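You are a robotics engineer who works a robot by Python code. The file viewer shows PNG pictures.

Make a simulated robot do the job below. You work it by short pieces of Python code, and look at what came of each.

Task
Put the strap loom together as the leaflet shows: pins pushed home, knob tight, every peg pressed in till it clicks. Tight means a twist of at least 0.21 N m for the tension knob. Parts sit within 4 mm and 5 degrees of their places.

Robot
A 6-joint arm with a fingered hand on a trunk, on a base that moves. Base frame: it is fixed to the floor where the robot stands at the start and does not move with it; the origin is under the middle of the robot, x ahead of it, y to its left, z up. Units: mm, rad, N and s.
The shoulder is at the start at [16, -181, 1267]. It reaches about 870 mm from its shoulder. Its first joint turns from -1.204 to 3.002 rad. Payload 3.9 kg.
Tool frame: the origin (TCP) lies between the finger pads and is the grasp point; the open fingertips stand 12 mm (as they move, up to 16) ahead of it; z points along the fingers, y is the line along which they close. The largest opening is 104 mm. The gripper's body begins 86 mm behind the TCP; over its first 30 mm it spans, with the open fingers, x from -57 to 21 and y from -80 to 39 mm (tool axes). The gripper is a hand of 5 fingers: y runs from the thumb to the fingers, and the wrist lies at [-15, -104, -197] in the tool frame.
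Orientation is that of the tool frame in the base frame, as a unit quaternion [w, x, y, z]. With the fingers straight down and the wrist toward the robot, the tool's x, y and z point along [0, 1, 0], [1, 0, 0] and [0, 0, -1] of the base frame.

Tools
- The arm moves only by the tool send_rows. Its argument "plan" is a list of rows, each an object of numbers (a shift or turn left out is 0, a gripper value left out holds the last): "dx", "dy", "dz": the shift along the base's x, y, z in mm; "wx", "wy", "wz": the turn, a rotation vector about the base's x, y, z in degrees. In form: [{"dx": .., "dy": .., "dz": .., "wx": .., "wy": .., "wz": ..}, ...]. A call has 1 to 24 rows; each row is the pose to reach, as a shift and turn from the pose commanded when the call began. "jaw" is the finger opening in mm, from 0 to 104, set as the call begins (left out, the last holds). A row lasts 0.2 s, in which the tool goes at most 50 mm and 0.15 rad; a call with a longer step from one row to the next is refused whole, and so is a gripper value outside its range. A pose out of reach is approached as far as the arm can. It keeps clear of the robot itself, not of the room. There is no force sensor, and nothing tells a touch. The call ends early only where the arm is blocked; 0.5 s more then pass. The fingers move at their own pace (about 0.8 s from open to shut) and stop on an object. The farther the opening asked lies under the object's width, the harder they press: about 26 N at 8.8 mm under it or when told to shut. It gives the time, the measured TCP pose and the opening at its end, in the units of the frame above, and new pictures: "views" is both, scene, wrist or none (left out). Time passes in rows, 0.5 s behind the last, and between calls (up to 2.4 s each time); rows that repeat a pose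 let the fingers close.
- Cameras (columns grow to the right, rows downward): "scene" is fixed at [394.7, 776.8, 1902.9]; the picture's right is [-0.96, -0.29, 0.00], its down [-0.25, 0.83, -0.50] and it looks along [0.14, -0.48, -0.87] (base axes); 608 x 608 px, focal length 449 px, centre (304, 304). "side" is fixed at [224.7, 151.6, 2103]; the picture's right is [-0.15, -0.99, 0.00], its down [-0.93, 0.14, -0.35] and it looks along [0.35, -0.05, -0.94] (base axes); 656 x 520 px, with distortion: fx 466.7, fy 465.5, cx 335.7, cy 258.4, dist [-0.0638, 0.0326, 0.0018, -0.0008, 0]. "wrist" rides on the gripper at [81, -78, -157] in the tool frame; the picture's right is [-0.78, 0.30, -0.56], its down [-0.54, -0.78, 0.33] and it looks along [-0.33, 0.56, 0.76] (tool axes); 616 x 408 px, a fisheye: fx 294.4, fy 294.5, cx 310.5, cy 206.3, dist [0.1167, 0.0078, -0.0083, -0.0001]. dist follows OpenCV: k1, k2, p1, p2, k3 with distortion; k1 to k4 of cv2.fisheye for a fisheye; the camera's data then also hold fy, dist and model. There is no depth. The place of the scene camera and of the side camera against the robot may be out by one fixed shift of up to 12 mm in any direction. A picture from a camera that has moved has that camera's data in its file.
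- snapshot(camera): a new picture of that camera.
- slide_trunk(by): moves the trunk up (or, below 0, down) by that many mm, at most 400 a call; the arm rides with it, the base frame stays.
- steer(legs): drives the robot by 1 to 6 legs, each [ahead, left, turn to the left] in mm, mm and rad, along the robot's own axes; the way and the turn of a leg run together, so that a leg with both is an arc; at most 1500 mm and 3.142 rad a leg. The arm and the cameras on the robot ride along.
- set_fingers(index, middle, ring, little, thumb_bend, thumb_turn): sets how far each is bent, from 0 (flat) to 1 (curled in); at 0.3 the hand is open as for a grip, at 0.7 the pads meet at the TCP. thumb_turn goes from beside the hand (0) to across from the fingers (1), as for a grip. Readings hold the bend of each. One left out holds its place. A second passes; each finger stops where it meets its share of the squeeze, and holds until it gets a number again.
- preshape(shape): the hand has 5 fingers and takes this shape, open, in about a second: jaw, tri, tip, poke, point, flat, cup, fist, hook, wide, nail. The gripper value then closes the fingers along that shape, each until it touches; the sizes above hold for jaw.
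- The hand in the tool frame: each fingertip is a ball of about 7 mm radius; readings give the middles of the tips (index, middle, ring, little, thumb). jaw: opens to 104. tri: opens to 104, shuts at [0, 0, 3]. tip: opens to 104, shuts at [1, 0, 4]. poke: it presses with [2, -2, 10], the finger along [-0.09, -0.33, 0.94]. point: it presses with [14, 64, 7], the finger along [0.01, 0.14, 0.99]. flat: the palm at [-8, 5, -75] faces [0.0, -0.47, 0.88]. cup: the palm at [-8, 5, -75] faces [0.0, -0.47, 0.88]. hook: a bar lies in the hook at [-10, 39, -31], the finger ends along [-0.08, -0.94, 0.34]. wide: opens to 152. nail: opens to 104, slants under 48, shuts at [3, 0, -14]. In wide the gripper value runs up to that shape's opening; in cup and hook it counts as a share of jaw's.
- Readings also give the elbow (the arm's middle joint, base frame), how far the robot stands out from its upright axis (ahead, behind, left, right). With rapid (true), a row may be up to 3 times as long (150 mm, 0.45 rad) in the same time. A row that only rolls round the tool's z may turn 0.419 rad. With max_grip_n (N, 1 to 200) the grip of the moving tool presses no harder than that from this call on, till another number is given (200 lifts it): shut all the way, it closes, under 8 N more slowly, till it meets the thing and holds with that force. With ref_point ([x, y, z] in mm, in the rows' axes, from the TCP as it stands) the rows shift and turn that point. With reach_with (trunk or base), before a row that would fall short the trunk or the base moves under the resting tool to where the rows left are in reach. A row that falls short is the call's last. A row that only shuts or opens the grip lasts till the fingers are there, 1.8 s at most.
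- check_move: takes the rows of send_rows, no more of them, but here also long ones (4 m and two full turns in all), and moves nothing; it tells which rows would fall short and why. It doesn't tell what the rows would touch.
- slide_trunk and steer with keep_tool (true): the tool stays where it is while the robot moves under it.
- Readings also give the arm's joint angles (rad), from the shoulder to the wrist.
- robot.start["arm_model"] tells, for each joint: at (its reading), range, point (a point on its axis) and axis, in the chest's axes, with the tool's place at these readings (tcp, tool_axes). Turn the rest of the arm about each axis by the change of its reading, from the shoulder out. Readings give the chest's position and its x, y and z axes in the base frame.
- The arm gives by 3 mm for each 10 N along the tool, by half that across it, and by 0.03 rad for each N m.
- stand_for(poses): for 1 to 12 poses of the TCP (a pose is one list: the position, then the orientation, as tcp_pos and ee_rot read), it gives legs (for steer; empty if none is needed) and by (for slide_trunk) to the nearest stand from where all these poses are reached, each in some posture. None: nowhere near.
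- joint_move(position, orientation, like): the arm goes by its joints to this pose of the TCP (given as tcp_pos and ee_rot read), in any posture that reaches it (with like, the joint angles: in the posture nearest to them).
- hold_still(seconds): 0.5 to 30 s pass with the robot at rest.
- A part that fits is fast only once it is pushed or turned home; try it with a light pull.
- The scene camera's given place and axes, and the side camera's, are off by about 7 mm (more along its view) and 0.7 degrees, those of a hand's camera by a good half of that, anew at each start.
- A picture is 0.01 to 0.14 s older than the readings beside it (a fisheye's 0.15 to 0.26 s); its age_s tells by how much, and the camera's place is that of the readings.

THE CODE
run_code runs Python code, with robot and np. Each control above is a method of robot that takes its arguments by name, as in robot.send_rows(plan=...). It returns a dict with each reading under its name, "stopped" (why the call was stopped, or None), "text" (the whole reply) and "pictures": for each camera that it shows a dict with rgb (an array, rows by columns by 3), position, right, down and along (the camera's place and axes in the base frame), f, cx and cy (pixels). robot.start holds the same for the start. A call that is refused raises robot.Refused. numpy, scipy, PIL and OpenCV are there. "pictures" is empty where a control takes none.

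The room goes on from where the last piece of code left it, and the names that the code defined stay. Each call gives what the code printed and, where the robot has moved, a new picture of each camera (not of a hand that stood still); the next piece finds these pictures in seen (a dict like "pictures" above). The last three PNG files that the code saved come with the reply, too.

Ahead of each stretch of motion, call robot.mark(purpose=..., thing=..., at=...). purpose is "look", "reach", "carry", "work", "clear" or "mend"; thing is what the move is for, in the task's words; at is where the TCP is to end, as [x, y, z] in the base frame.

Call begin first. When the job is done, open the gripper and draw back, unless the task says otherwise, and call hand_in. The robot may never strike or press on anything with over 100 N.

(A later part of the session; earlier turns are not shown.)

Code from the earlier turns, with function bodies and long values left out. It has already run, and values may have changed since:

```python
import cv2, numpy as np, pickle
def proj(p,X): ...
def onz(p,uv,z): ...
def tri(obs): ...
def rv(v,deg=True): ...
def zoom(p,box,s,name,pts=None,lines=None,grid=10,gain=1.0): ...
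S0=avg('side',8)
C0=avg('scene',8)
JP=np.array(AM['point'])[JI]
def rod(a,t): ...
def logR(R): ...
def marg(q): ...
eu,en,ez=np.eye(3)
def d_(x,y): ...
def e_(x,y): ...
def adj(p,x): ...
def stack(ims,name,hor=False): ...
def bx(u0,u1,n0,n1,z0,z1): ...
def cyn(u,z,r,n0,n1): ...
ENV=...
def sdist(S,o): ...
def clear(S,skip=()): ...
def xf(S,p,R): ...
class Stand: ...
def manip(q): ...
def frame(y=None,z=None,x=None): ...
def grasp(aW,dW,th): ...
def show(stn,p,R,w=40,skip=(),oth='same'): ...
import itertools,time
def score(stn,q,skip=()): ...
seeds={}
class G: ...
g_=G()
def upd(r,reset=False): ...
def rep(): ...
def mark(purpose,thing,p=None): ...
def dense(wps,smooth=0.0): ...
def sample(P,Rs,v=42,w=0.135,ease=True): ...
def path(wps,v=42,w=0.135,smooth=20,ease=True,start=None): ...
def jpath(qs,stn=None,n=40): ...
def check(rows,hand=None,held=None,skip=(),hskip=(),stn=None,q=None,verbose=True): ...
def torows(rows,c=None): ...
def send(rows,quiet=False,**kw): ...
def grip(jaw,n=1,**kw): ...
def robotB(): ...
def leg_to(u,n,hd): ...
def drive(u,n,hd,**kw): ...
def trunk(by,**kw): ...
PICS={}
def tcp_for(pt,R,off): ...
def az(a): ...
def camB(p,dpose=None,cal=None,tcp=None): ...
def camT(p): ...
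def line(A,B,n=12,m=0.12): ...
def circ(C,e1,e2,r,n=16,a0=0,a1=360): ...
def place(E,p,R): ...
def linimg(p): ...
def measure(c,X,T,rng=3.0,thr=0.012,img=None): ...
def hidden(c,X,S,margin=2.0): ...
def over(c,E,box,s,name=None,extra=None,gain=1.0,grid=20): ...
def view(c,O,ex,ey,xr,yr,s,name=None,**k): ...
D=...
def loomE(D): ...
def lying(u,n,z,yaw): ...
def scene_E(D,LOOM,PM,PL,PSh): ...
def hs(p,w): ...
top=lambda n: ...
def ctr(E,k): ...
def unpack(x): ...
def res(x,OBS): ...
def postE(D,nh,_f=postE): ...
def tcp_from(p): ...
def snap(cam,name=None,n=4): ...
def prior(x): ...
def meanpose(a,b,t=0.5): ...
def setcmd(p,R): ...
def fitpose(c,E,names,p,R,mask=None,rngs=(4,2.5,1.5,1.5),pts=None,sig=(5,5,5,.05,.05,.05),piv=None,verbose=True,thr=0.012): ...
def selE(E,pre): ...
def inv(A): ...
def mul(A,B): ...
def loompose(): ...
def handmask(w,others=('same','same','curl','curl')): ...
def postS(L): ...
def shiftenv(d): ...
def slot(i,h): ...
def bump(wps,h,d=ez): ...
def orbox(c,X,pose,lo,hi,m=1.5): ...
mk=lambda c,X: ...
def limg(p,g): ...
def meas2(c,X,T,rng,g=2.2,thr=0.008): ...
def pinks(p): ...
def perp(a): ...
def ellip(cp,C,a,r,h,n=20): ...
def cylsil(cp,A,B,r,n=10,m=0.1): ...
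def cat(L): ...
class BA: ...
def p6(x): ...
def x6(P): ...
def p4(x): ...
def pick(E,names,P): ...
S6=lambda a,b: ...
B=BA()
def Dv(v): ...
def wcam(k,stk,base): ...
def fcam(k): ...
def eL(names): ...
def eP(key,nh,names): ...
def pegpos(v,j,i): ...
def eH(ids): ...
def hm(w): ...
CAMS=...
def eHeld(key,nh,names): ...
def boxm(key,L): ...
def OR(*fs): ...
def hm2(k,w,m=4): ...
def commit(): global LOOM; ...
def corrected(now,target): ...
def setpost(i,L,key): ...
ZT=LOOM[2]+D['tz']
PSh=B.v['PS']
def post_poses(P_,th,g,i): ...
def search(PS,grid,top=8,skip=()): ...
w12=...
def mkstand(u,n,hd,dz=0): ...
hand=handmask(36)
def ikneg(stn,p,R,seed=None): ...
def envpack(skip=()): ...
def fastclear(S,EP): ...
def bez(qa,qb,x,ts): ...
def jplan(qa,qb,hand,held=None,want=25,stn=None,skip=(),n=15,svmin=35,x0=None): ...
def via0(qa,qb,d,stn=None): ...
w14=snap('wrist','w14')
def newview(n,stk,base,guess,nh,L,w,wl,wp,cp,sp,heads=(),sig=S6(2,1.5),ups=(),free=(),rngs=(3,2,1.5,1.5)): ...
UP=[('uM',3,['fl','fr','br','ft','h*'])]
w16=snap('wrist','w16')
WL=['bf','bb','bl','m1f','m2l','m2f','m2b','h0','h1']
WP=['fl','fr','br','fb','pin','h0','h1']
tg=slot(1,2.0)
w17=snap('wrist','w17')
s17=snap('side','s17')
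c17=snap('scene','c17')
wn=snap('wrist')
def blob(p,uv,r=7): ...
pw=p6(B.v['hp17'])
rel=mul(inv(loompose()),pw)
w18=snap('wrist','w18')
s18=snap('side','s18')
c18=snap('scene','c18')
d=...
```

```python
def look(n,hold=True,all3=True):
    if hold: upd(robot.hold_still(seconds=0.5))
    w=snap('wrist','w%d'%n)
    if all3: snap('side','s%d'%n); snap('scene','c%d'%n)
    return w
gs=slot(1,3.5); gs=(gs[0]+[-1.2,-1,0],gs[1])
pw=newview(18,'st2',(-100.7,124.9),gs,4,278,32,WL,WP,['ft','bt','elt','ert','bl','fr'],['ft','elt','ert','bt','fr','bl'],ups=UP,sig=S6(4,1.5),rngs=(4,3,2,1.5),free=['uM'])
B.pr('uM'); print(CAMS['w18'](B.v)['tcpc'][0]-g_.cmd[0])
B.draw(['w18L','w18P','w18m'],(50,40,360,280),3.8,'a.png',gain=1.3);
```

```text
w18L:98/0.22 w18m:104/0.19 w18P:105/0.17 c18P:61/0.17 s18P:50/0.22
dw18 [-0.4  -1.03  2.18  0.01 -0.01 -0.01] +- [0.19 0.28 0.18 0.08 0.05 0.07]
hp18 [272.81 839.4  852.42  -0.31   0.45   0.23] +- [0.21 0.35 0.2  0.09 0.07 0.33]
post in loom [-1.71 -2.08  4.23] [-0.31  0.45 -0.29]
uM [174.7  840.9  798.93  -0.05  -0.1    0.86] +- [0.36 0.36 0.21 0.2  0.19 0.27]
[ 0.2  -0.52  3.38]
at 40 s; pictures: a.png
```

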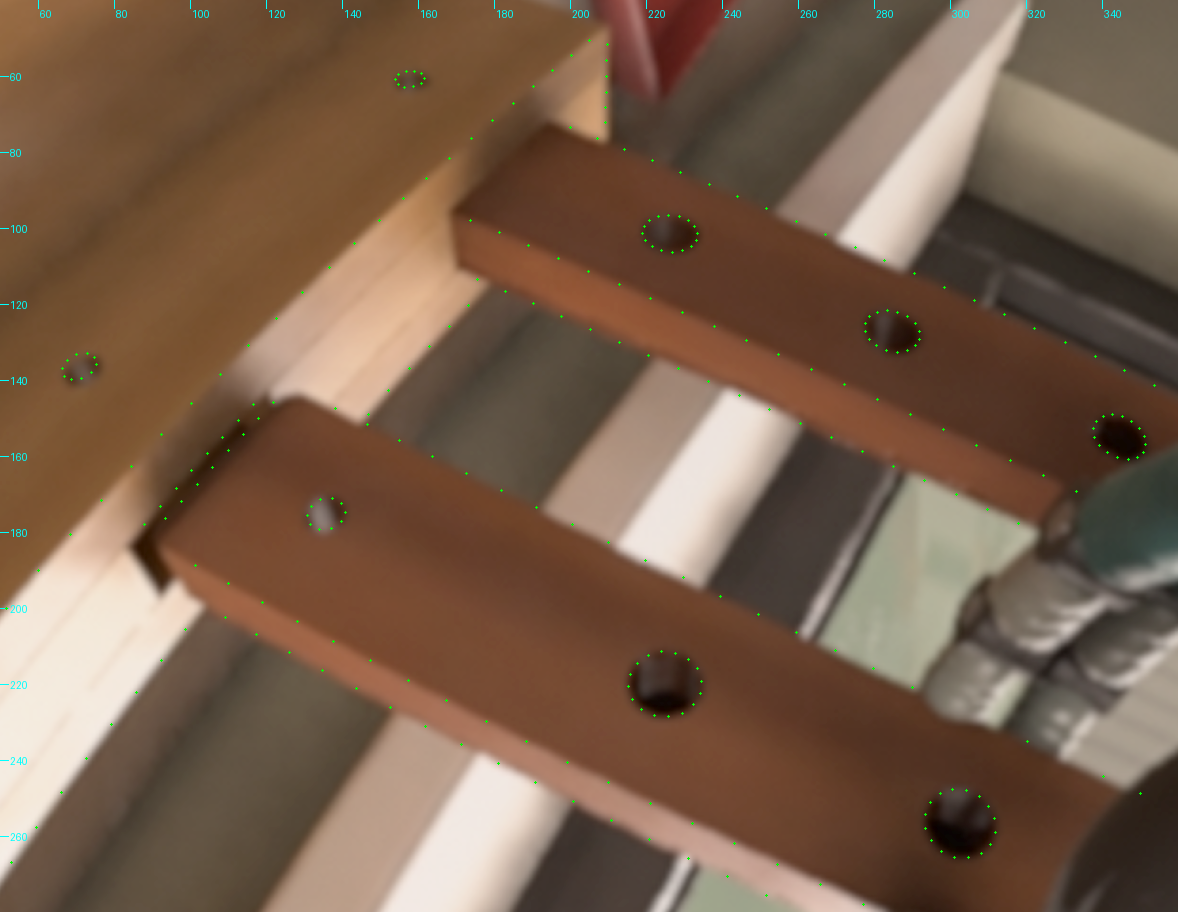

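```python
tg=slot(1,1.8)
send([corrected(pw,tg)]); look(19)
CP=['ft','bt','elt','ert','bl','fr']; SP=['ft','elt','ert','bt','fr','bl']
pw=newview(19,'st2',(-100.7,124.9),tg,4,278,32,WL,WP,CP,SP,ups=UP,sig=S6(4,1.5),rngs=(3,2,1.5,1.5))
stack([B.draw(['w19L','w19P'],(50,120,160,230),5.5,gain=1.3),zoom(PICS['c19'],(195,235,230,270),605/35,None,gain=1.3)],'a.png',True)
e=mul(inv(loompose()),pw)[0]
if np.abs(e[:2]).max()<0.8:
    send([corrected(pw,slot(1,h)) for h in(1,-1,-3,-5)]); look(20)
    WL=['bf','bb','bl','m2l','m2f','m2b','h0','h1']; WP=['fl','fr','br','pin','h0','h1']
    pw=newview(20,'st2',(-100.7,124.9),slot(1,-4),4,278,32,WL,WP,CP,SP,ups=UP,sig=S6(4,1.5),rngs=(4,3,2,1.5))
```

```text
t=40.3 tcp=[274.8 834.6 997.3] err=[ 3.  -2.   0.9] [-0.09 -0.03  0.36]deg open=29.8 q=[ 0.23  1.12  1.27  2.1  -0.72 -2.5 ] stop=None
w19L:99/0.20 w19m:98/0.25 w19P:104/0.17 c19P:59/0.21 s19P:51/0.15
dw19 [-0.08 -0.55  2.18  0.12 -0.04 -0.01] +- [0.16 0.18 0.13 0.07 0.05 0.07]
hp19 [274.03 842.06 849.63   0.11  -0.06   0.69] +- [0.2  0.35 0.16 0.09 0.07 0.33]
post in loom [-0.46  0.57  1.44] [ 0.11 -0.06  0.18]
t=41.8 tcp=[275.9 834.3 991.5] err=[ 3.4 -2.   1.5] [-0.13 -0.04  0.13]deg open=29.9 q=[ 0.22  1.11  1.27  2.11 -0.7  -2.51] stop=None
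w20L:94/0.17 w20m:96/0.19 w20P:103/0.21 c20P:58/0.14 s20P:46/0.18
dw20 [-0.38 -1.39  1.96  0.04 -0.01  0.01] +- [0.16 0.18 0.13 0.07 0.05 0.07]
hp20 [274.49 842.13 843.06   0.64   0.1    0.39] +- [0.21 0.36 0.16 0.1  0.07 0.33]
post in loom [-0.01  0.64 -5.13] [ 0.64  0.1  -0.13]
at 42 s; pictures: scene, wrist, side, a.png
```

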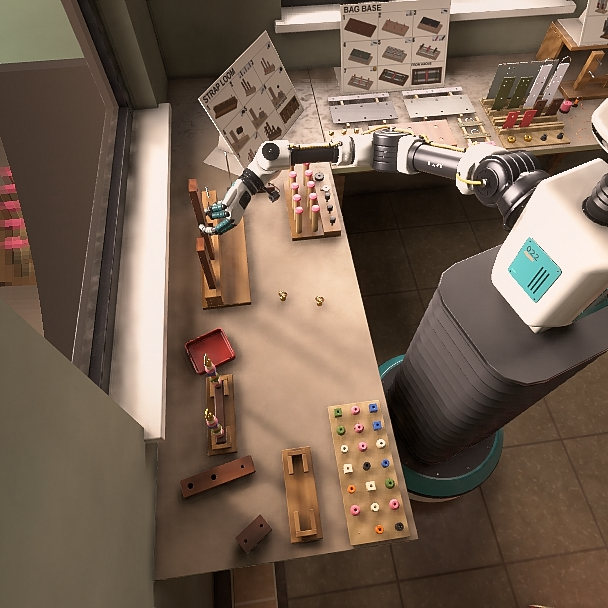

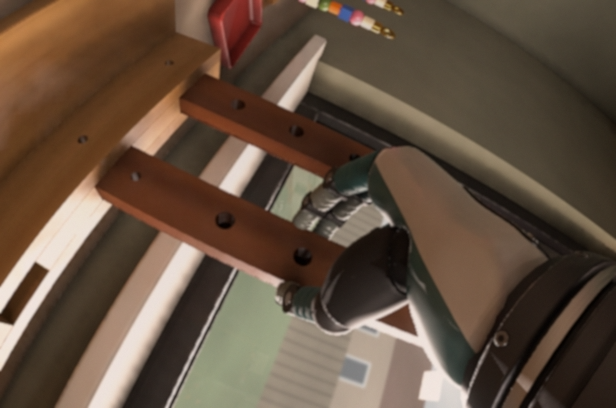

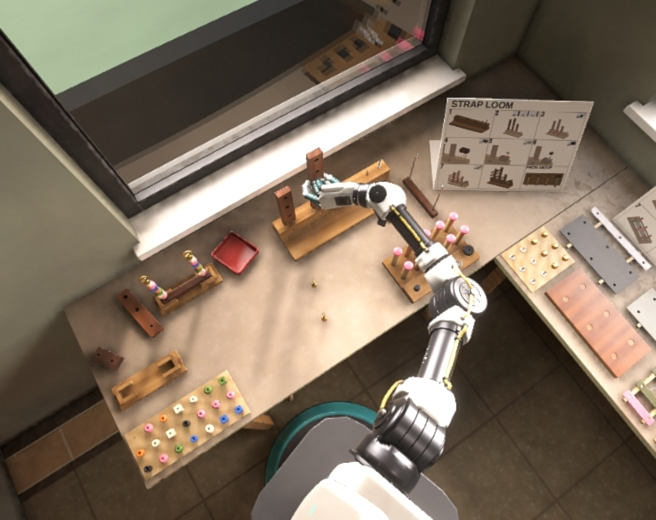

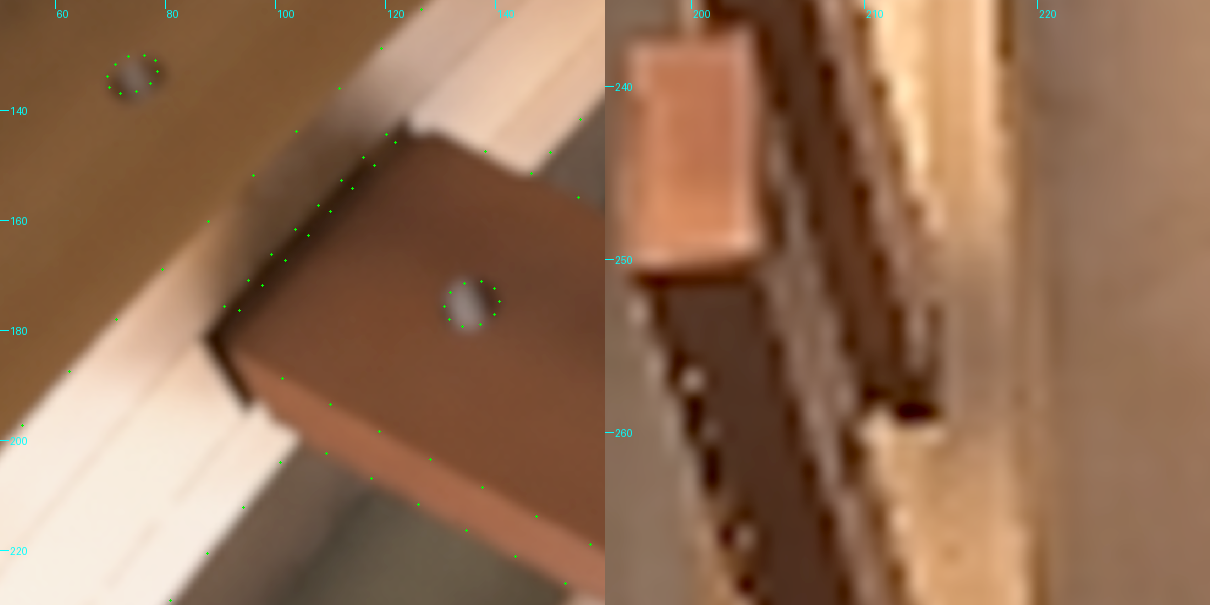

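```python
rows=[corrected(pw,slot(1,h)) for h in(-12,-23,-34,-43,-49,-52.5)]
c=check(rows,hand)
mark('work','long post',rows[-1][0])
send(rows); look(21)
WP=['fl','fr','br','h0','h1']; UP=[('uM',3,['fl','fr','br','h0','h1'])]
pw=newview(21,'st2',(-100.7,124.9),slot(1,-49.5),4,278,32,WL,WP,CP,SP,ups=UP,sig=S6(4,1.5),rngs=(4,3,2,1.5))
print(CAMS['w21'](B.v)['tcpc'][0]-g_.cmd[0],CAMS['w20'](B.v)['tcpc'][0]-PICS['w20']['tcpr'][0])
```

```text
rows=6 ikerr=0.0 marg=0.38 sv=-52..-49 dq=0.07 arm=(95.8, 'pgh10', 5) hand=(33.5, 'upM', 54, 0) held=(1000000000.0,) qend=[ 0.31  0.98  1.11  2.04 -0.79 -2.62]
t=43.8 tcp=[277.4 835.6 947.1] err=[ 5.2 -1.7  4.5] [0.26 0.14 0.16]deg open=29.8 q=[ 0.28  1.    1.13  2.07 -0.77 -2.62] stop=None
w21L:101/0.15 w21m:67/0.23 w21P:75/0.17 c21P:50/0.20 s21P:47/0.10
dw21 [-1.08 -1.71  1.93  0.08  0.    0.02] +- [0.14 0.19 0.1  0.08 0.04 0.08]
hp21 [274.7  841.37 799.1   -0.22   0.12   0.57] +- [0.35 0.69 0.15 0.17 0.1  0.39]
post in loom [  0.21  -0.12 -49.09] [-0.22  0.12  0.05]
[ 0.3  -0.61  6.04] [-3.68  0.5   1.53]
at 44 s; pictures: scene, wrist, side
```

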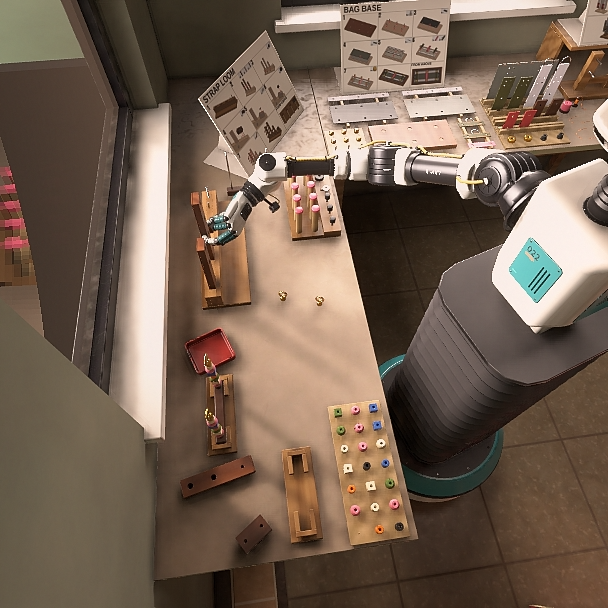

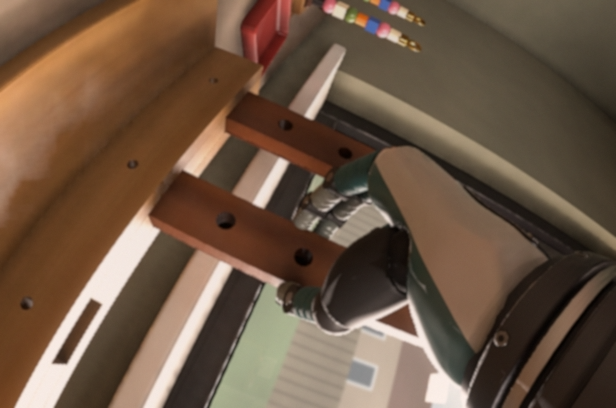

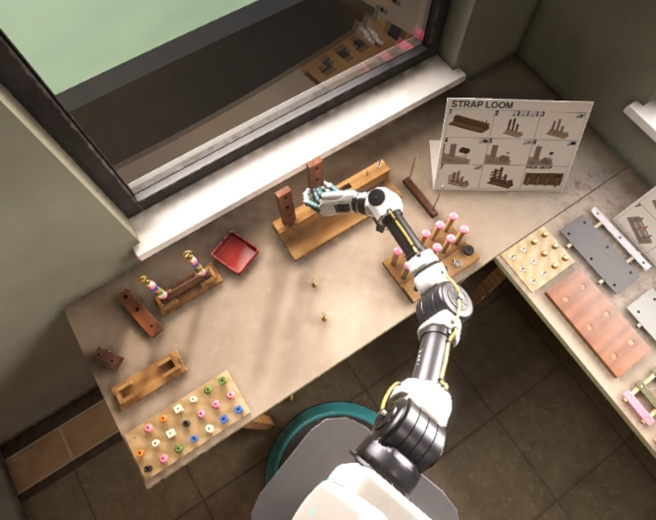

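```python
setpost(1,279,'upL'); B.par('uL',x6(slot(1,-49.3)),S6(0.5,0.4))
def base_ok(u,n):
    du=max(-520-u,0); dn=max(421-n,0); return np.hypot(du,dn)>=292
for th,g in((-90,125),(-80,120)):
    pk,inhS,hv,ins=post_poses(PSh,th,g,2); print(th,g,pk[0],clear(xf(handmask(54)[:-3],*pk),('postS','table')),clear(xf(handmask(54)[-3:],*pk),('postS','table')),clear(xf(handmask(54),*ins)))
    grid=[s for s in itertools.product((-750,-650,-550,-450,-350,-250),(125,200,280),(-20,0,20,40,60,80),(-200,-100,0)) if base_ok(s[0],s[1]) and np.linalg.norm(mkstand(*s).loc(pk[0]+pk[1]@[-15,-104,-197],pk[1])[0]-JP[1])<635]
    o=search({'Sp':pk,'Su':(pk[0]+[0,-20,80],pk[1])},grid,8)
```

```text
-90 125 [-339.43  889.78  792.39] (6.2, 'bstand', 54) (12.1, 'bstand', 2) (23.5, 'beam', 82)
0.8 (-750, 200, 20, -100) [0.8  0.96]
0.54 (-750, 200, 40, 0) [0.72 0.54]
0.53 (-450, 125, 60, 0) [0.53 0.6 ]
0.52 (-650, 125, 40, -100) [0.52 0.77]
0.51 (-550, 125, 40, -100) [0.67 0.51]
0.5 (-750, 200, 20, -200) [0.95 0.5 ]
0.41 (-750, 125, 40, -200) [0.41 0.51]
0.39 (-450, 125, 40, -100) [0.39 0.48]
-80 120 [-338.31  884.91  793.75] (-6.7, 'wall', 18) (8.5, 'bstand', 2) (25.8, 'beam', 82)
0.51 (-750, 200, 20, -200) [0.65 0.51]
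0.3 (-650, 125, 40, -200) [0.3  0.38]
0.11 (-550, 125, 40, -200) [0.46 0.11]
-1 (-750, 200, 40, -200) [-1]
-1 (-750, 200, 40, -100) [-1]
-1 (-750, 200, 60, -200) [-1]
-1 (-750, 200, 60, -100) [-1]
-1 (-750, 200, 60, 0) [-1]
at 44 s; pictures: none, as the robot has not moved
```

```python
cs,cc=camB(S0),camB(C0)
print('table corners',onz(cs,[d_(18,405),d_(395,1210)],ZT),onz(cc,[e_(30,1255),e_(1126,1085)],ZT))
print('sill',tri([(cs,d_(330,124)),(cc,e_(20,660))]),tri([(cs,d_(365,185)),(cc,e_(65,668))]),tri([(cs,d_(358,165)),(cc,e_(52,660))]))
c12_=CAMS['w12'](B.v)
print('bead stand corner',onz(c12_,[(189,116),(225,80)],ZT+12))
stack([view(cc,[0,0,ZT+12],eu,en,(-400,-220),(750,1010),3.6,step=20,gain=1.4),view(c12_,[0,0,ZT+12],eu,en,(-400,-220),(750,1010),3.6,step=20,gain=1.4)],'a.png',True)
for th,g in((-70,85),(-70,100),(-75,100),(-80,100),(-80,120)):
    pk,inhS,hv,ins=post_poses(PSh,th,g,2)
    uv=proj(camT(w12),np.array([[-20,-9,0],[20,-9,0],[-20,9,0]])@inhS[1].T+inhS[0])
    S=xf(handmask(52),*pk)
    print(th,g,uv.round(0).ravel(),'cam n max',(S[:,1]+S[:,3]).max().round(0),clear(S,('postS','table','wall')),clear(xf(handmask(40),*ins)))
```

```text
table corners [[-520.34  984.41  780.99]
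 [-514.95  414.33  780.99]] [[-518.67  985.93  780.99]
 [-515.17  416.12  780.99]]
sill (array([-246.73,  974.97,  901.25]), [array([-0. ,  2.8]), array([-3.1, -1.8])]) (array([-248.01,  954.75,  862.9 ]), [array([ 0. , -0.1]), array([0.1, 0. ])]) (array([-245.02,  960.42,  875.45]), [array([-0. ,  0.7]), array([-0.8, -0.5])])
bead stand corner [[-277.02  802.39  792.99]
 [-275.73  871.32  792.99]]
-70 85 [358. 330. 368. 285. 339. 328.] cam n max 992.0 (-5.4, 'bstand', 56) (12.0, 'beam', 82)
-70 100 [366. 336. 375. 293. 347. 333.] cam n max 1007.0 (-2.0, 'bstand', 56) (18.7, 'beam', 82)
-75 100 [375. 337. 384. 293. 357. 335.] cam n max 996.0 (-2.6, 'bstand', 54) (13.9, 'beam', 82)
-80 100 [385. 337. 394. 292. 367. 336.] cam n max 983.0 (-3.6, 'bstand', 54) (9.0, 'beam', 82)
-80 120 [397. 344. 405. 301. 380. 343.] cam n max 1003.0 (6.0, 'bstand', 54) (25.8, 'beam', 82)
at 44 s; pictures: a.png
```

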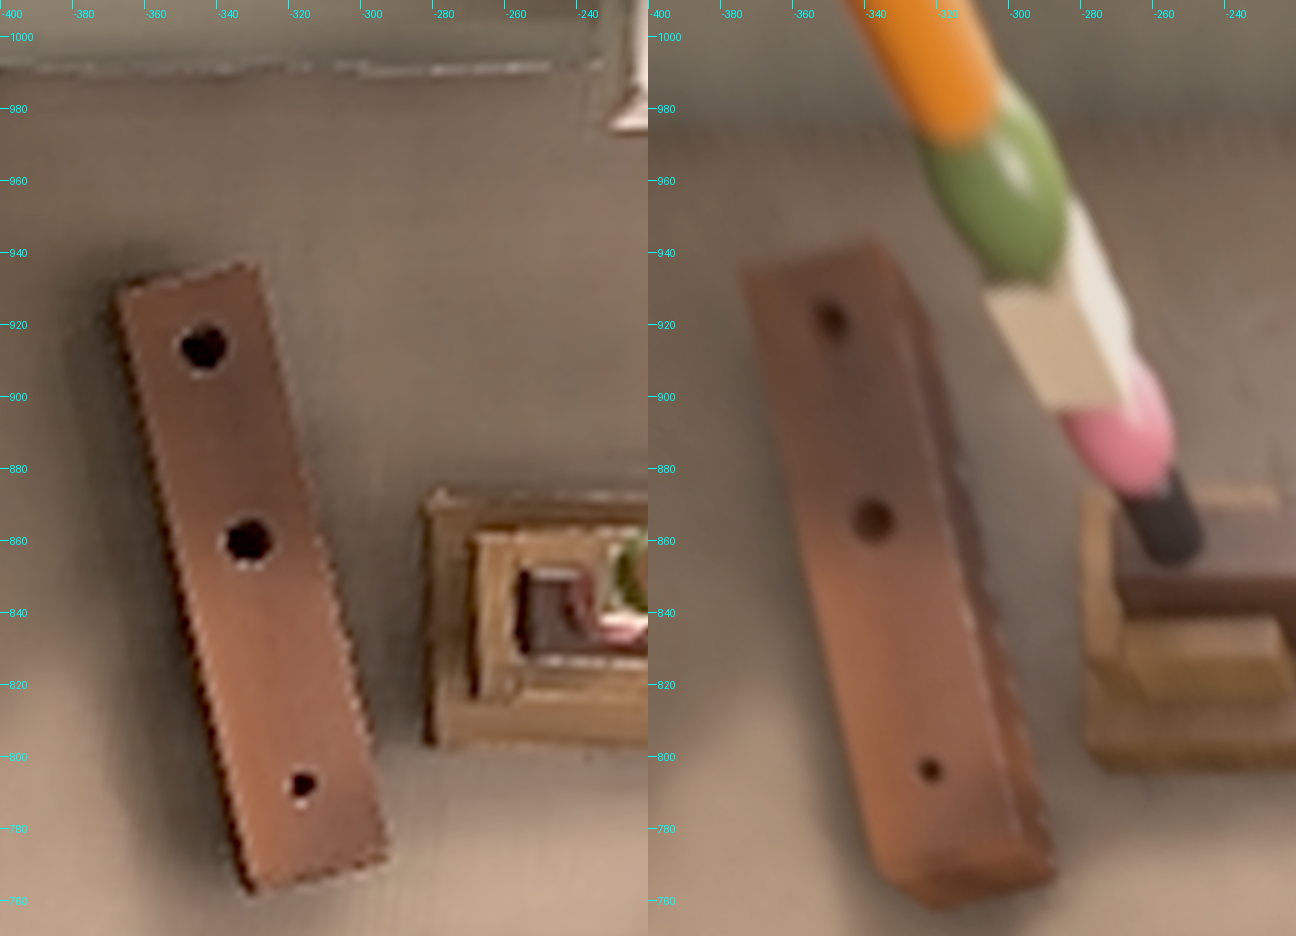

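```python
ENV['wall']=bx(-1500,1300,989,1400,0,2500); ENV['table']=bx(-519,1300,415,1000,400,781); ENV['sill']=bx(-248,1000,953,1100,858,880)
ENV['bstand']=bx(-281,-82,801,874,779,792); ENV['bstand2']=bx(-269,-95,815,863,779,808)
def base_ok(u,n):
    du=max(-519-u,0); dn=max(415-n,0); return np.hypot(du,dn)>=290
thS,gS=-80,92
pk,inhS,hv,ins=post_poses(PSh,thS,gS,2); print(pk[0],clear(xf(handmask(54),*pk),('postS','table')),clear(xf(handmask(54),*ins)))
grid=[s for s in itertools.product((-750,-650,-550,-480,-400,-320),(125,200,260),(0,20,35,50,65,80),(-150,-75,0)) if base_ok(s[0],s[1]) and np.linalg.norm(mkstand(*s).loc(pk[0]+pk[1]@[-15,-104,-197],pk[1])[0]-JP[1])<635]
o=search({'Sp':pk,'Su':(pk[0]+[0,-10,70],pk[1])},grid,10)
o2=search({'Sh':hv,'Si':ins},itertools.product((-50,50,130,200),(125,),(0,10,20,30),(-150,-75,0)),6)
```

```text
[-332.04  857.62  793.75] (7.3, 'bstand', 60) (4.9, 'beam', 82)
0.62 (-750, 200, 35, -75) [0.82 0.62]
0.59 (-750, 200, 20, -75) [0.59 0.96]
0.59 (-750, 200, 35, 0) [0.59 0.84]
0.54 (-750, 200, 20, -150) [0.93 0.54]
0.53 (-650, 125, 35, -150) [0.54 0.53]
0.45 (-480, 125, 65, 0) [0.56 0.45]
0.41 (-650, 125, 50, -75) [0.52 0.41]
0.32 (-320, 125, 80, 0) [0.47 0.32]
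0.28 (-550, 125, 35, -150) [0.65 0.28]
0.26 (-750, 200, 35, -150) [0.63 0.26]
0.44 (-50, 125, 30, 0) [0.44 0.71]
0.35 (-50, 125, 0, -150) [0.97 0.35]
0.31 (-50, 125, 30, -75) [0.5  0.31]
0.3 (200, 125, 0, -150) [0.3  0.31]
0.19 (-50, 125, 10, -150) [1.15 0.19]
0.15 (-50, 125, 20, -150) [0.59 0.15]
at 44 s; pictures: none, as the robot has not moved
```

```python
def ikb(stn,p,R,sg,seed=None):
    if sg<0: return ikneg(stn,p,R,seed)
    sd=([seed] if seed is not None else [])+[np.array([0.4,c,1.3,a,1.0,b]) for a,b,c in((2.0,-0.8,0.1),(-1.0,0.2,0.8),(-2.2,1.5,0.5),(2.6,-2.2,0.3),(0.5,1.5,0.3))]
    for s in sd:
        q,e=stn.ik(p,R,s,it=40)
        if e<0.1 and manip(q)>0: return q
    return None
def score(stn,q,skip=()):
    if q is None: return -1
    return min(marg(q)/0.3,abs(manip(q))/50,clear(stn.arm(q),skip)[0]/30)
def search(PS,grid,top=8,skip=(),sg=-1):
    out=[]
    for s_ in grid:
        stn=mkstand(*s_); sc=[]; qs=[]
        for k,(p,R) in PS.items():
            q=ikb(stn,p,R,sg,seeds.get((k,sg)))
            if q is None: sc=[-1]; break
            seeds[(k,sg)]=q; sc.append(score(stn,q,skip)); qs.append(q)
        out.append((min(sc),s_,sc,qs))
    out.sort(key=lambda t:-t[0])
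    for o in out[:top]:
        if o[0]>-1: print(round(o[0],2),o[1],np.array(o[2]),o[3][int(np.argmin(o[2]))],round(manip(o[3][int(np.argmin(o[2]))])))
    return out
for sg in(-1,1):
    print('branch',sg)
    o=search({'Sp':pk,'Su':(pk[0]+[0,-10,70],pk[1])},grid,5,sg=sg)
    o2=search({'Sh':hv,'Si':ins},itertools.product((-120,-50,50,130,200),(125,),(-10,0,10,20,30,40),(-150,-75,0)),6,sg=sg)
```

```text
branch -1
0.72 (-750, 200, 35, -75) [0.9  0.72] [ 0.21  1.04  1.25  0.37 -1.79  1.54] -36
0.65 (-750, 200, 20, -75) [0.65 1.12] [ 0.87  0.49  0.51 -0.35 -1.42  1.31] -33
0.64 (-750, 200, 35, 0) [0.64 0.92] [ 0.48  0.74  0.62 -0.   -1.35  1.47] -32
0.63 (-750, 200, 20, -150) [1.03 0.63] [ 0.88  0.57  0.95 -0.31 -1.82  1.11] -62
0.59 (-650, 125, 35, -150) [0.59 0.62] [ 0.95  0.64  0.53 -0.3  -1.6   1.34] -30
0.57 (-120, 125, 0, -150) [0.92 0.57] [ 0.66  0.35  0.88 -1.   -0.44  2.79] -31
0.56 (50, 125, -10, -150) [0.75 0.56] [ 0.69 -0.13  0.9  -1.41 -0.57  2.81] -42
0.55 (-120, 125, 10, -150) [1.17 0.55] [ 0.44  0.58  1.08 -0.79 -0.57  2.82] -43
0.54 (-50, 125, -10, -150) [0.83 0.54] [ 0.76  0.05  0.79 -1.29 -0.44  2.84] -31
0.53 (-120, 125, 30, 0) [0.97 0.53] [-0.03  0.83  0.74 -1.19 -0.6  -2.4 ] -36
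0.51 (-50, 125, 30, 0) [0.51 0.82] [-0.17  0.88  1.24 -0.75 -0.89 -2.85] -64
branch 1
0.67 (-480, 125, 65, 0) [0.67 0.68] [ 0.22  1.08  0.57 -2.66  1.5  -1.49] 34
0.55 (-320, 125, 80, 0) [0.55 0.56] [ 0.2   1.11  0.48 -2.56  1.56 -1.35] 28
0.54 (-750, 200, 35, -150) [0.54 0.66] [ 0.33  1.21  1.   -2.7   1.69 -1.84] 45
0.33 (-650, 125, 50, -150) [0.65 0.33] [ 0.1   1.5   0.9  -2.33  1.71 -1.7 ] 16
0.28 (-550, 125, 65, 0) [0.59 0.28] [-0.58  1.47  0.81 -1.85  1.34 -1.36] 14
1.3 (50, 125, 20, 0) [1.3  1.33] [ 0.21  0.63  1.55  2.47  1.02 -0.39] 81
1.16 (130, 125, 30, 0) [1.31 1.16] [ 0.11  0.56  1.48  2.29  1.13 -0.19] 78
1.15 (130, 125, 20, 0) [1.59 1.15] [ 0.29  0.34  1.37  2.13  0.95 -0.3 ] 67
1.13 (50, 125, 0, -75) [1.42 1.13] [ 0.53  0.15  1.3   2.23  0.7  -0.66] 57
1.06 (130, 125, 10, 0) [1.35 1.06] [ 0.43  0.13  1.23  1.96  0.8  -0.34] 53
1.05 (50, 125, 10, 0) [1.39 1.05] [ 0.41  0.3   1.2   2.1   0.73 -0.32] 53
at 44 s; pictures: none, as the robot has not moved
```

```python
for th in(-80,-85):
    pk,inhS,hv,ins=post_poses(PSh,th,96 if th==-85 else 92,2); print(th)
    grid=[s for s in itertools.product((-680,-600,-540,-480,-420),(125,150),(35,45,55,65,75),(-80,-40,0)) if base_ok(s[0],s[1]) and np.linalg.norm(mkstand(*s).loc(pk[0]+pk[1]@[-15,-104,-197],pk[1])[0]-JP[1])<635]
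    o=search({'Sp':pk,'Su':(pk[0]+[0,-15,55],pk[1])},grid,7)
```

```text
-80
0.64 (-680, 150, 35, -80) [0.64 0.82] [ 0.75  0.67  0.58 -0.18 -1.52  1.41] -32
0.63 (-680, 150, 45, -40) [0.63 0.7 ] [ 0.4   0.86  0.71  0.15 -1.5   1.54] -31
0.56 (-480, 125, 65, 0) [0.62 0.56] [-0.19  1.15  1.22  0.8  -1.72  2.12] -28
0.54 (-680, 150, 45, -80) [0.71 0.54] [ 0.07  1.14  1.21  0.55 -1.77  1.71] -27
0.52 (-540, 125, 55, -40) [0.7  0.52] [ 0.14  1.02  1.16  0.46 -1.85  1.85] -35
0.5 (-600, 125, 45, -80) [0.69 0.5 ] [ 0.49  0.85  1.01  0.1  -1.86  1.54] -44
0.47 (-600, 125, 55, -40) [0.6  0.47] [-0.13  1.2   1.19  0.74 -1.69  1.92] -23
-85
0.86 (-680, 150, 35, -80) [0.86 0.88] [ 0.64  0.7   0.75 -0.1  -1.53  1.47] -43
0.71 (-540, 125, 45, -40) [0.75 0.71] [ 0.51  0.71  1.01 -0.02 -1.79  1.66] -54
0.7 (-480, 125, 55, 0) [0.7  0.71] [ 0.49  0.7   0.67  0.02 -1.54  1.82] -35
0.7 (-540, 125, 55, 0) [0.7  0.82] [ 0.35  0.8   0.73  0.16 -1.5   1.8 ] -35
0.69 (-600, 125, 45, -40) [0.69 0.91] [ 0.57  0.73  0.66 -0.03 -1.49  1.62] -34
0.66 (-540, 125, 55, -40) [0.81 0.66] [ 0.02  1.08  1.27  0.56 -1.78  1.99] -33
0.65 (-680, 150, 45, -40) [0.77 0.65] [ 0.    1.1   1.21  0.53 -1.63  1.81] -32
at 44 s; pictures: none, as the robot has not moved
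```

```python
thS,gS=-83,94
pk,inhS,hv,ins=post_poses(PSh,thS,gS,2)
NS=(-500,122,57); new=mkstand(*NS)
qpk=ikneg(new,*pk); pre=(pk[0]+[-3,-8,50],pk[1]); qpre=ikneg(new,*pre,seed=qpk); print(qpk,manip(qpk),qpre,manip(qpre))
def sweep(q,to,hand,held=None,n=9):
    u0,n0,h0=robotB(); a,l,th=leg_to(*to); out=[]
    for t in np.linspace(0,1,n):
        tt=th*t; V=np.eye(2)*t if abs(th)<1e-4 else np.array([[np.sin(tt),-(1-np.cos(tt))],[1-np.cos(tt),np.sin(tt)]])/th
        d=rod(ez,np.radians(90+h0))@np.r_[V@[a,l],0]; s=mkstand(u0+d[0],n0+d[1],h0+np.degrees(tt),g_.stn.p[2]-1266.8)
        S=xf(hand if held is None else np.vstack([hand,held]),*s.fk(q)); out.append((min(clear(S)[:2],clear(s.arm(q))[:2]),round(n0+d[1])))
    return out
for d in([-30,-110,110],[-40,-140,120]):
  for tilt in(15,30):
    Rt=rv([tilt,0,0])@pk[1]; qt=ikneg(new,pk[0]+d,Rt,seed=qpre)
    if qt is not None: print(d,tilt,qt,round(manip(qt)),g_.stn.fk(qt)[0],sweep(qt,NS,handmask(54)))
```

```text
[ 0.43  0.77  0.66  0.11 -1.54  1.79] -31.137716487466665 [ 0.26  0.87  1.    0.28 -1.75  1.85] -42.13858482860097
at 44 s; pictures: none, as the robot has not moved
```

```python
for qt in([0.0,0.9,1.7,0.3,-1.5,1.8],[0.1,0.7,1.7,0.3,-1.5,1.8],[0.0,0.6,1.9,0.2,-1.4,1.8],[0.1,0.4,1.8,0.2,-1.4,1.8],[-0.2,0.7,1.9,0.3,-1.3,1.8]):
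    qt=np.array(qt); print(qt,round(manip(qt)),g_.stn.fk(qt)[0],new.fk(qt)[0],sweep(qt,NS,handmask(54),n=7))
```

```text
[ 0.   0.9  1.7  0.3 -1.5  1.8] -53 [320.87 690.74 898.95] [-526.9   831.41  901.46] [((60.3, 'pgh10'), 125), ((54.8, 'upL'), 143), ((50.5, 'upM'), 154), ((-2.2, 'bead1'), 158), ((-14.2, 'bead2'), 153), ((42.1, 'bead2'), 141), ((83.2, 'block'), 122)]
[ 0.1  0.7  1.7  0.3 -1.5  1.8] -72 [233.16 704.67 868.92] [-603.72  787.08  871.09] [((61.5, 'plate'), 125), ((35.0, 'beam'), 143), ((39.8, 'tray'), 154), ((-18.4, 'bead1'), 158), ((-13.0, 'bead2'), 153), ((45.8, 'block'), 141), ((67.6, 'block'), 122)]
[ 0.   0.6  1.9  0.2 -1.4  1.8] -72 [158.58 692.75 881.83] [-654.19  730.83  883.72] [((51.7, 'ring1'), 125), ((64.4, 'tray'), 143), ((29.9, 'bead1'), 154), ((7.1, 'bead2'), 158), ((55.0, 'bead2'), 153), ((43.4, 'block'), 141), ((112.8, 'beads'), 122)]
[ 0.1  0.4  1.8  0.2 -1.4  1.8] -89 [ 89.67 700.73 848.53] [-712.65  693.71  850.16] [((-2.9, 'ring1'), 125), ((32.2, 'tray'), 143), ((27.9, 'bead1'), 154), ((22.1, 'postS'), 158), ((9.3, 'block'), 153), ((43.5, 'cradle'), 141), ((89.1, 'beads'), 122)]
[-0.2  0.7  1.9  0.3 -1.3  1.8] -69 [188.93 636.32 822.03] [-594.9   706.24  824.03] [((17.7, 'table'), 125), ((-8.8, 'ring1'), 143), ((17.7, 'table'), 154), ((17.7, 'table'), 158), ((4.0, 'postS'), 153), ((-10.9, 'block'), 141), ((38.7, 'table'), 122)]
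at 44 s; pictures: none, as the robot has not moved
```

```python
drv=r'''
def legs_to(way,start=None):
    u0,n0,h0=start or robotB(); L=[]; tr=[]
    for u,n,hd in way:
        th=np.radians(hd-h0); R0=rod(ez,np.radians(90+h0)); d=R0.T@np.array([u-u0,n-n0,0])
        Vf=lambda t:np.eye(2)*t if abs(th)<1e-4 else np.array([[np.sin(th*t),-(1-np.cos(th*t))],[1-np.cos(th*t),np.sin(th*t)]])/th
        a=np.linalg.solve(Vf(1),d[:2]); L.append([round(float(a[0]),1),round(float(a[1]),1),round(float(th),4)])
        for t in np.linspace(0,1,8): e=R0@np.r_[Vf(t)@a,0]; tr.append((u0+e[0],n0+e[1],h0+np.degrees(th*t)))
        u0,n0,h0=u,n,hd
    return L,tr
def sweep(q,way,hand,held=None,dz=None):
    L,tr=legs_to(way); out=[]; dz=g_.stn.p[2]-1266.8 if dz is None else dz
    for t in tr:
        s=mkstand(*t,dz); S=xf(hand if held is None else np.vstack([hand,held]),*s.fk(q)); out.append(min(clear(S)[:2],clear(s.arm(q))[:2]))
    return min(out),round(max(t[1] for t in tr))
def drive2(way,**kw):
    r=robot.steer(legs=legs_to(way)[0],**kw); upd(r,True); rep(); print('robot',np.round(robotB(),1)); return r
'''
open('drv.py','w').write(drv); exec(drv)
way=[(-300,112,37.5),(-500,120,57)]
for qt in([0.25,0.7,2.0,0.25,-1.6,1.8],[0.2,0.8,2.0,0.25,-1.7,1.8],[0.3,0.85,1.9,0.25,-1.75,1.8],[0.1,0.85,2.0,0.25,-1.7,1.8],[0.2,1.0,1.9,0.25,-1.7,1.8]):
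    qt=np.array(qt); print(qt,round(manip(qt)),g_.stn.fk(qt)[0],new.fk(qt)[0],sweep(qt,way,handmask(54)))
```

```text
[ 0.25  0.7   2.    0.25 -1.6   1.8 ] -54 [ 158.04  741.91 1028.82] [-686.    768.31 1030.71] ((11.5, 'bead1'), 128)
[ 0.2   0.8   2.    0.25 -1.7   1.8 ] -44 [ 206.87  720.2  1021.06] [-634.37  782.22 1023.14] ((4.7, 'bead2'), 128)
[ 0.3   0.85  1.9   0.25 -1.75  1.8 ] -44 [ 249.58  737.23 1050.73] [-612.    822.27 1052.97] ((27.7, 'bead2'), 128)
[ 0.1   0.85  2.    0.25 -1.7   1.8 ] -40 [230.4  698.51 991.88] [-602.35  780.26  994.05] ((7.8, 'bead2'), 128)
[ 0.2   1.    1.9   0.25 -1.7   1.8 ] -32 [ 297.99  728.41 1063.25] [-568.88  845.87 1065.67] ((44.8, 'upM'), 128)
at 44 s; pictures: none, as the robot has not moved
```

```python
qt=np.array([0.28,0.88,1.88,0.25,-1.66,1.8]); print(manip(qt),sweep(qt,way,handmask(54)))
setcmd(CAMS['w21'](B.v)['tcpc'][0]+[0,0,-3.5],g_.cmd[1])
p0,R0=g_.cmd; p0=p0+[0,0,3.5]
back=(p0+[5,-45,15],R0); qa=g_.stn.ik(*back,g_.q)[0]; print(qa,manip(qa))
wp=jplan(qa,qt,handmask(56),want=35)
rows=path([back]+wp,start=(p0,R0),smooth=12,w=0.145,v=46)
c=check(rows[1:],handmask(56))
```

```text
-44.2005455482648 ((32.2, 'bead1'), 128)
[-0.02  1.23  1.33  2.45 -0.59 -2.72] -43.3794724796957
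rows=26 ikerr=0.0 marg=0.35 sv=-48..-44 dq=0.29 arm=(106.3, 'pgh10', 0) hand=(28.7, 'pgh10', 18, 0) held=(1000000000.0,) qend=[ 0.28  0.88  1.88  0.25 -1.66  1.8 ]
at 44 s; pictures: none, as the robot has not moved
```

```python
r=robot.check_move(plan=torows(rows[:24])); print(r['text'][:400])
mark('clear','long post',back[0])
send([(p0,R0)],jaw=54,quiet=True)
mark('reach','short post',pk[0])
send(rows)
drive2(way)
```

```text
every row is in reach
fingertips at the last pose, as now bent (base frame): [[812.0, 78.0, 1038.0], [805.0, 64.0, 1031.0], [762.0, 41.0, 1091.0], [754.0, 31.0, 1091.0], [765.0, 94.0, 1036.0]]
t=51.6 tcp=[ 260.3  746.4 1054.9] err=[ 3.1 -2.6  0.2] [ 0.19 -0.22  0.03]deg open=54.3 q=[ 0.26  0.91  1.9   0.27 -1.66  1.83] stop=None
t=55.1 tcp=[-615.8  830.3 1054.4] err=[0. 0. 0.] [0. 0. 0.]deg open=54.3 q=[ 0.26  0.91  1.9   0.27 -1.66  1.83] stop=None
robot [-502.8  118.7   57.3]
at 55 s; pictures: scene, wrist, side
```

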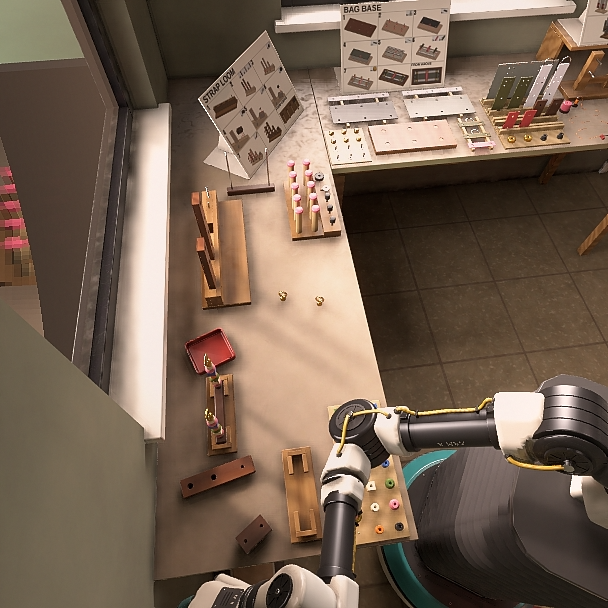

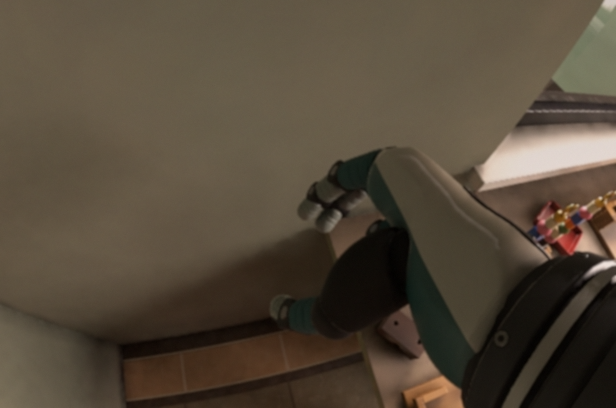

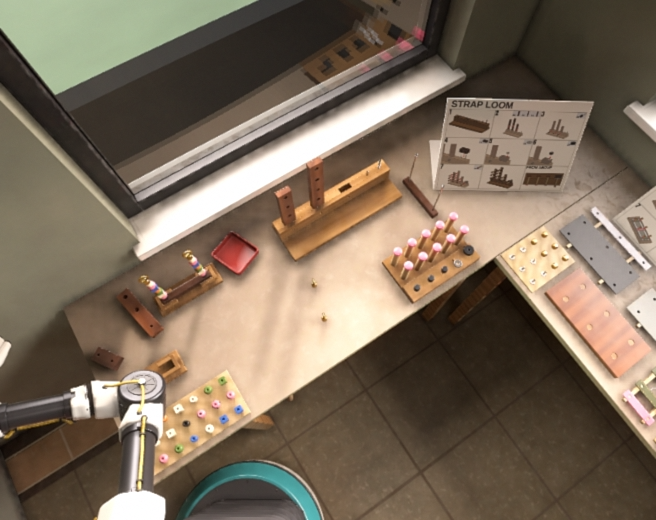

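```python
pre=(pk[0]+[-6,-10,45],pk[1]); qpre=ikneg(g_.stn,*pre,seed=qpre); print(qpre,manip(qpre),ikneg(g_.stn,*pk,seed=qpre))
wp=jplan(g_.q,qpre,handmask(54),want=25,svmin=30)
rows=path(wp,smooth=8); c=check(rows,handmask(54))
if c['e']<1 and c['hand'][0]>8 and c['arm'][0]>15:
    send(rows); w22=look(22)
    B.par('st3',np.zeros(4),[2.5,2.5,1,.1]); base3=robotB()[:2]; CAMS['w22']=wcam('w22','st3',base3)
    over(CAMS['w22'](B.v),place(postE(D,2),*lying(PSh[0],PSh[1],ZT+9,PSh[2])),(150,100,450,408),3.4,'a.png',gain=1.4)
```

```text
[ 0.28  0.87  0.95  0.26 -1.73  1.84] -40.74126670188572 [ 0.48  0.78  0.59  0.09 -1.5   1.77]
rows=10 ikerr=0.0 marg=0.26 sv=-52..-41 dq=0.12 arm=(104.9, 'wall', 9) hand=(26.3, 'bead2', 54, 9) held=(1000000000.0,) qend=[ 0.28  0.87  0.95  0.26 -1.73  1.84]
t=57.7 tcp=[-339.8  849.2  837.6] err=[-1.3 -0.4 -0.7] [-0.    0.18  0.06]deg open=54.3 q=[ 0.25  0.88  1.    0.28 -1.75  1.86] stop=None
at 58 s; pictures: scene, wrist, side, a.png
```

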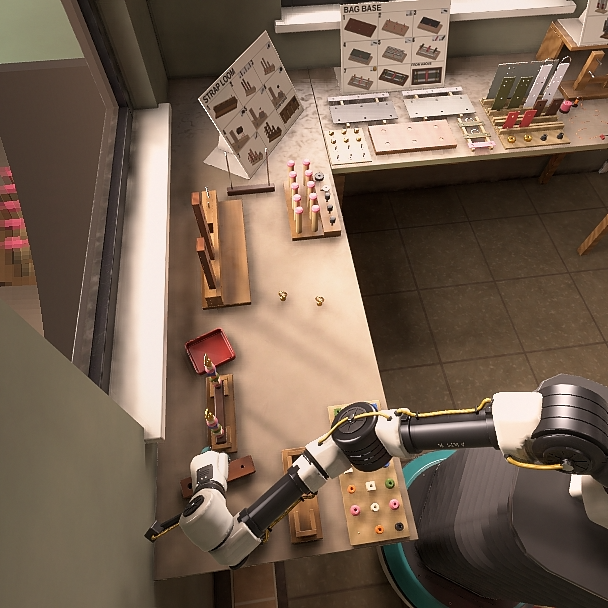

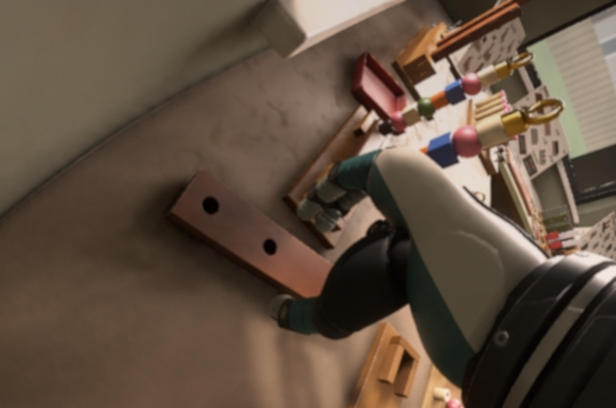

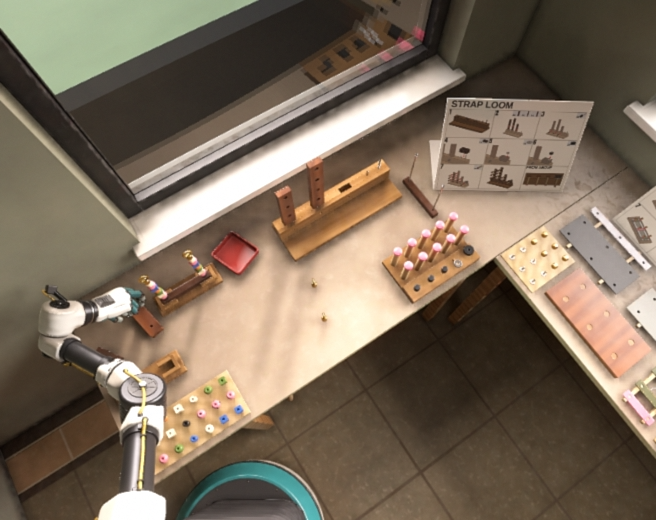

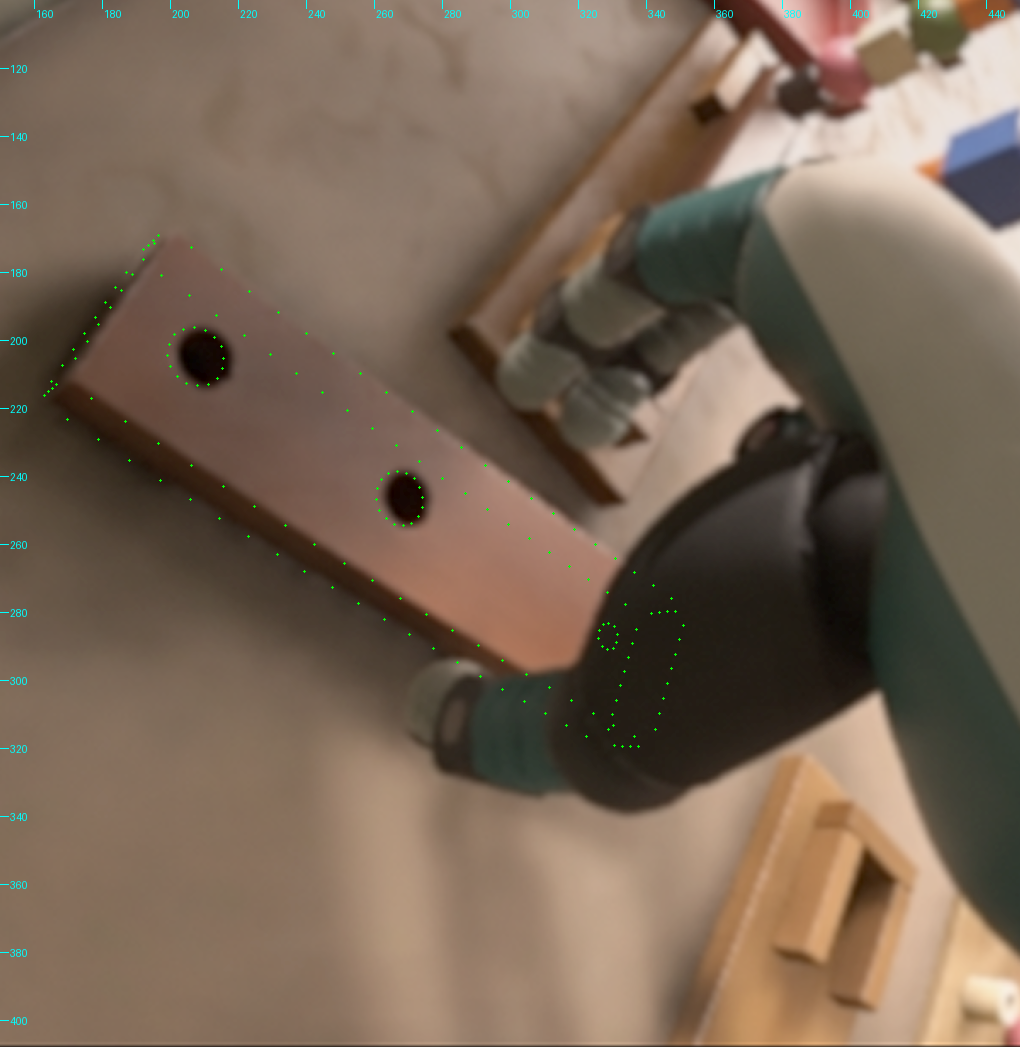

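```python
B.add('w22S',CAMS['w22'],eP('PS',2,['fl','fr','ft','bl','h*']),hm(54))
B.solve(['st3','dw22'],only=['w22S'],rngs=(4,3,2,1.5)); B.pr('st3','dw22')
tp=CAMS['w22'](B.v)['tcpc']; print(tp[0],g_.cmd[0])
S=xf(np.array([[88,-85,-168,0],[81,-78,-157,0]]),*tp)[:,:3]; print(S)
stack([zoom(PICS['c22'],(130,500,190,560),9,None,pts=proj(camB(PICS['c22']),S),gain=1.5),zoom(PICS['s22'],(25,270,85,330),9,None,pts=proj(camB(PICS['s22']),S),gain=1.5)],'a.png',True)
```

```text
w22S:79/0.38
st3 [-0.51  0.83 -0.5   0.03] +- [1.21 0.72 0.67 0.08]
dw22 [-0.04  0.07 -0.24  0.   -0.03  0.02] +- [0.68 0.67 0.6  0.1  0.1  0.09]
[-340.79  850.15  837.17] [-338.48  849.57  838.3 ]
[[-447.67  935.97  993.39]
 [-439.    929.48  983.31]]
at 58 s; pictures: a.png
```

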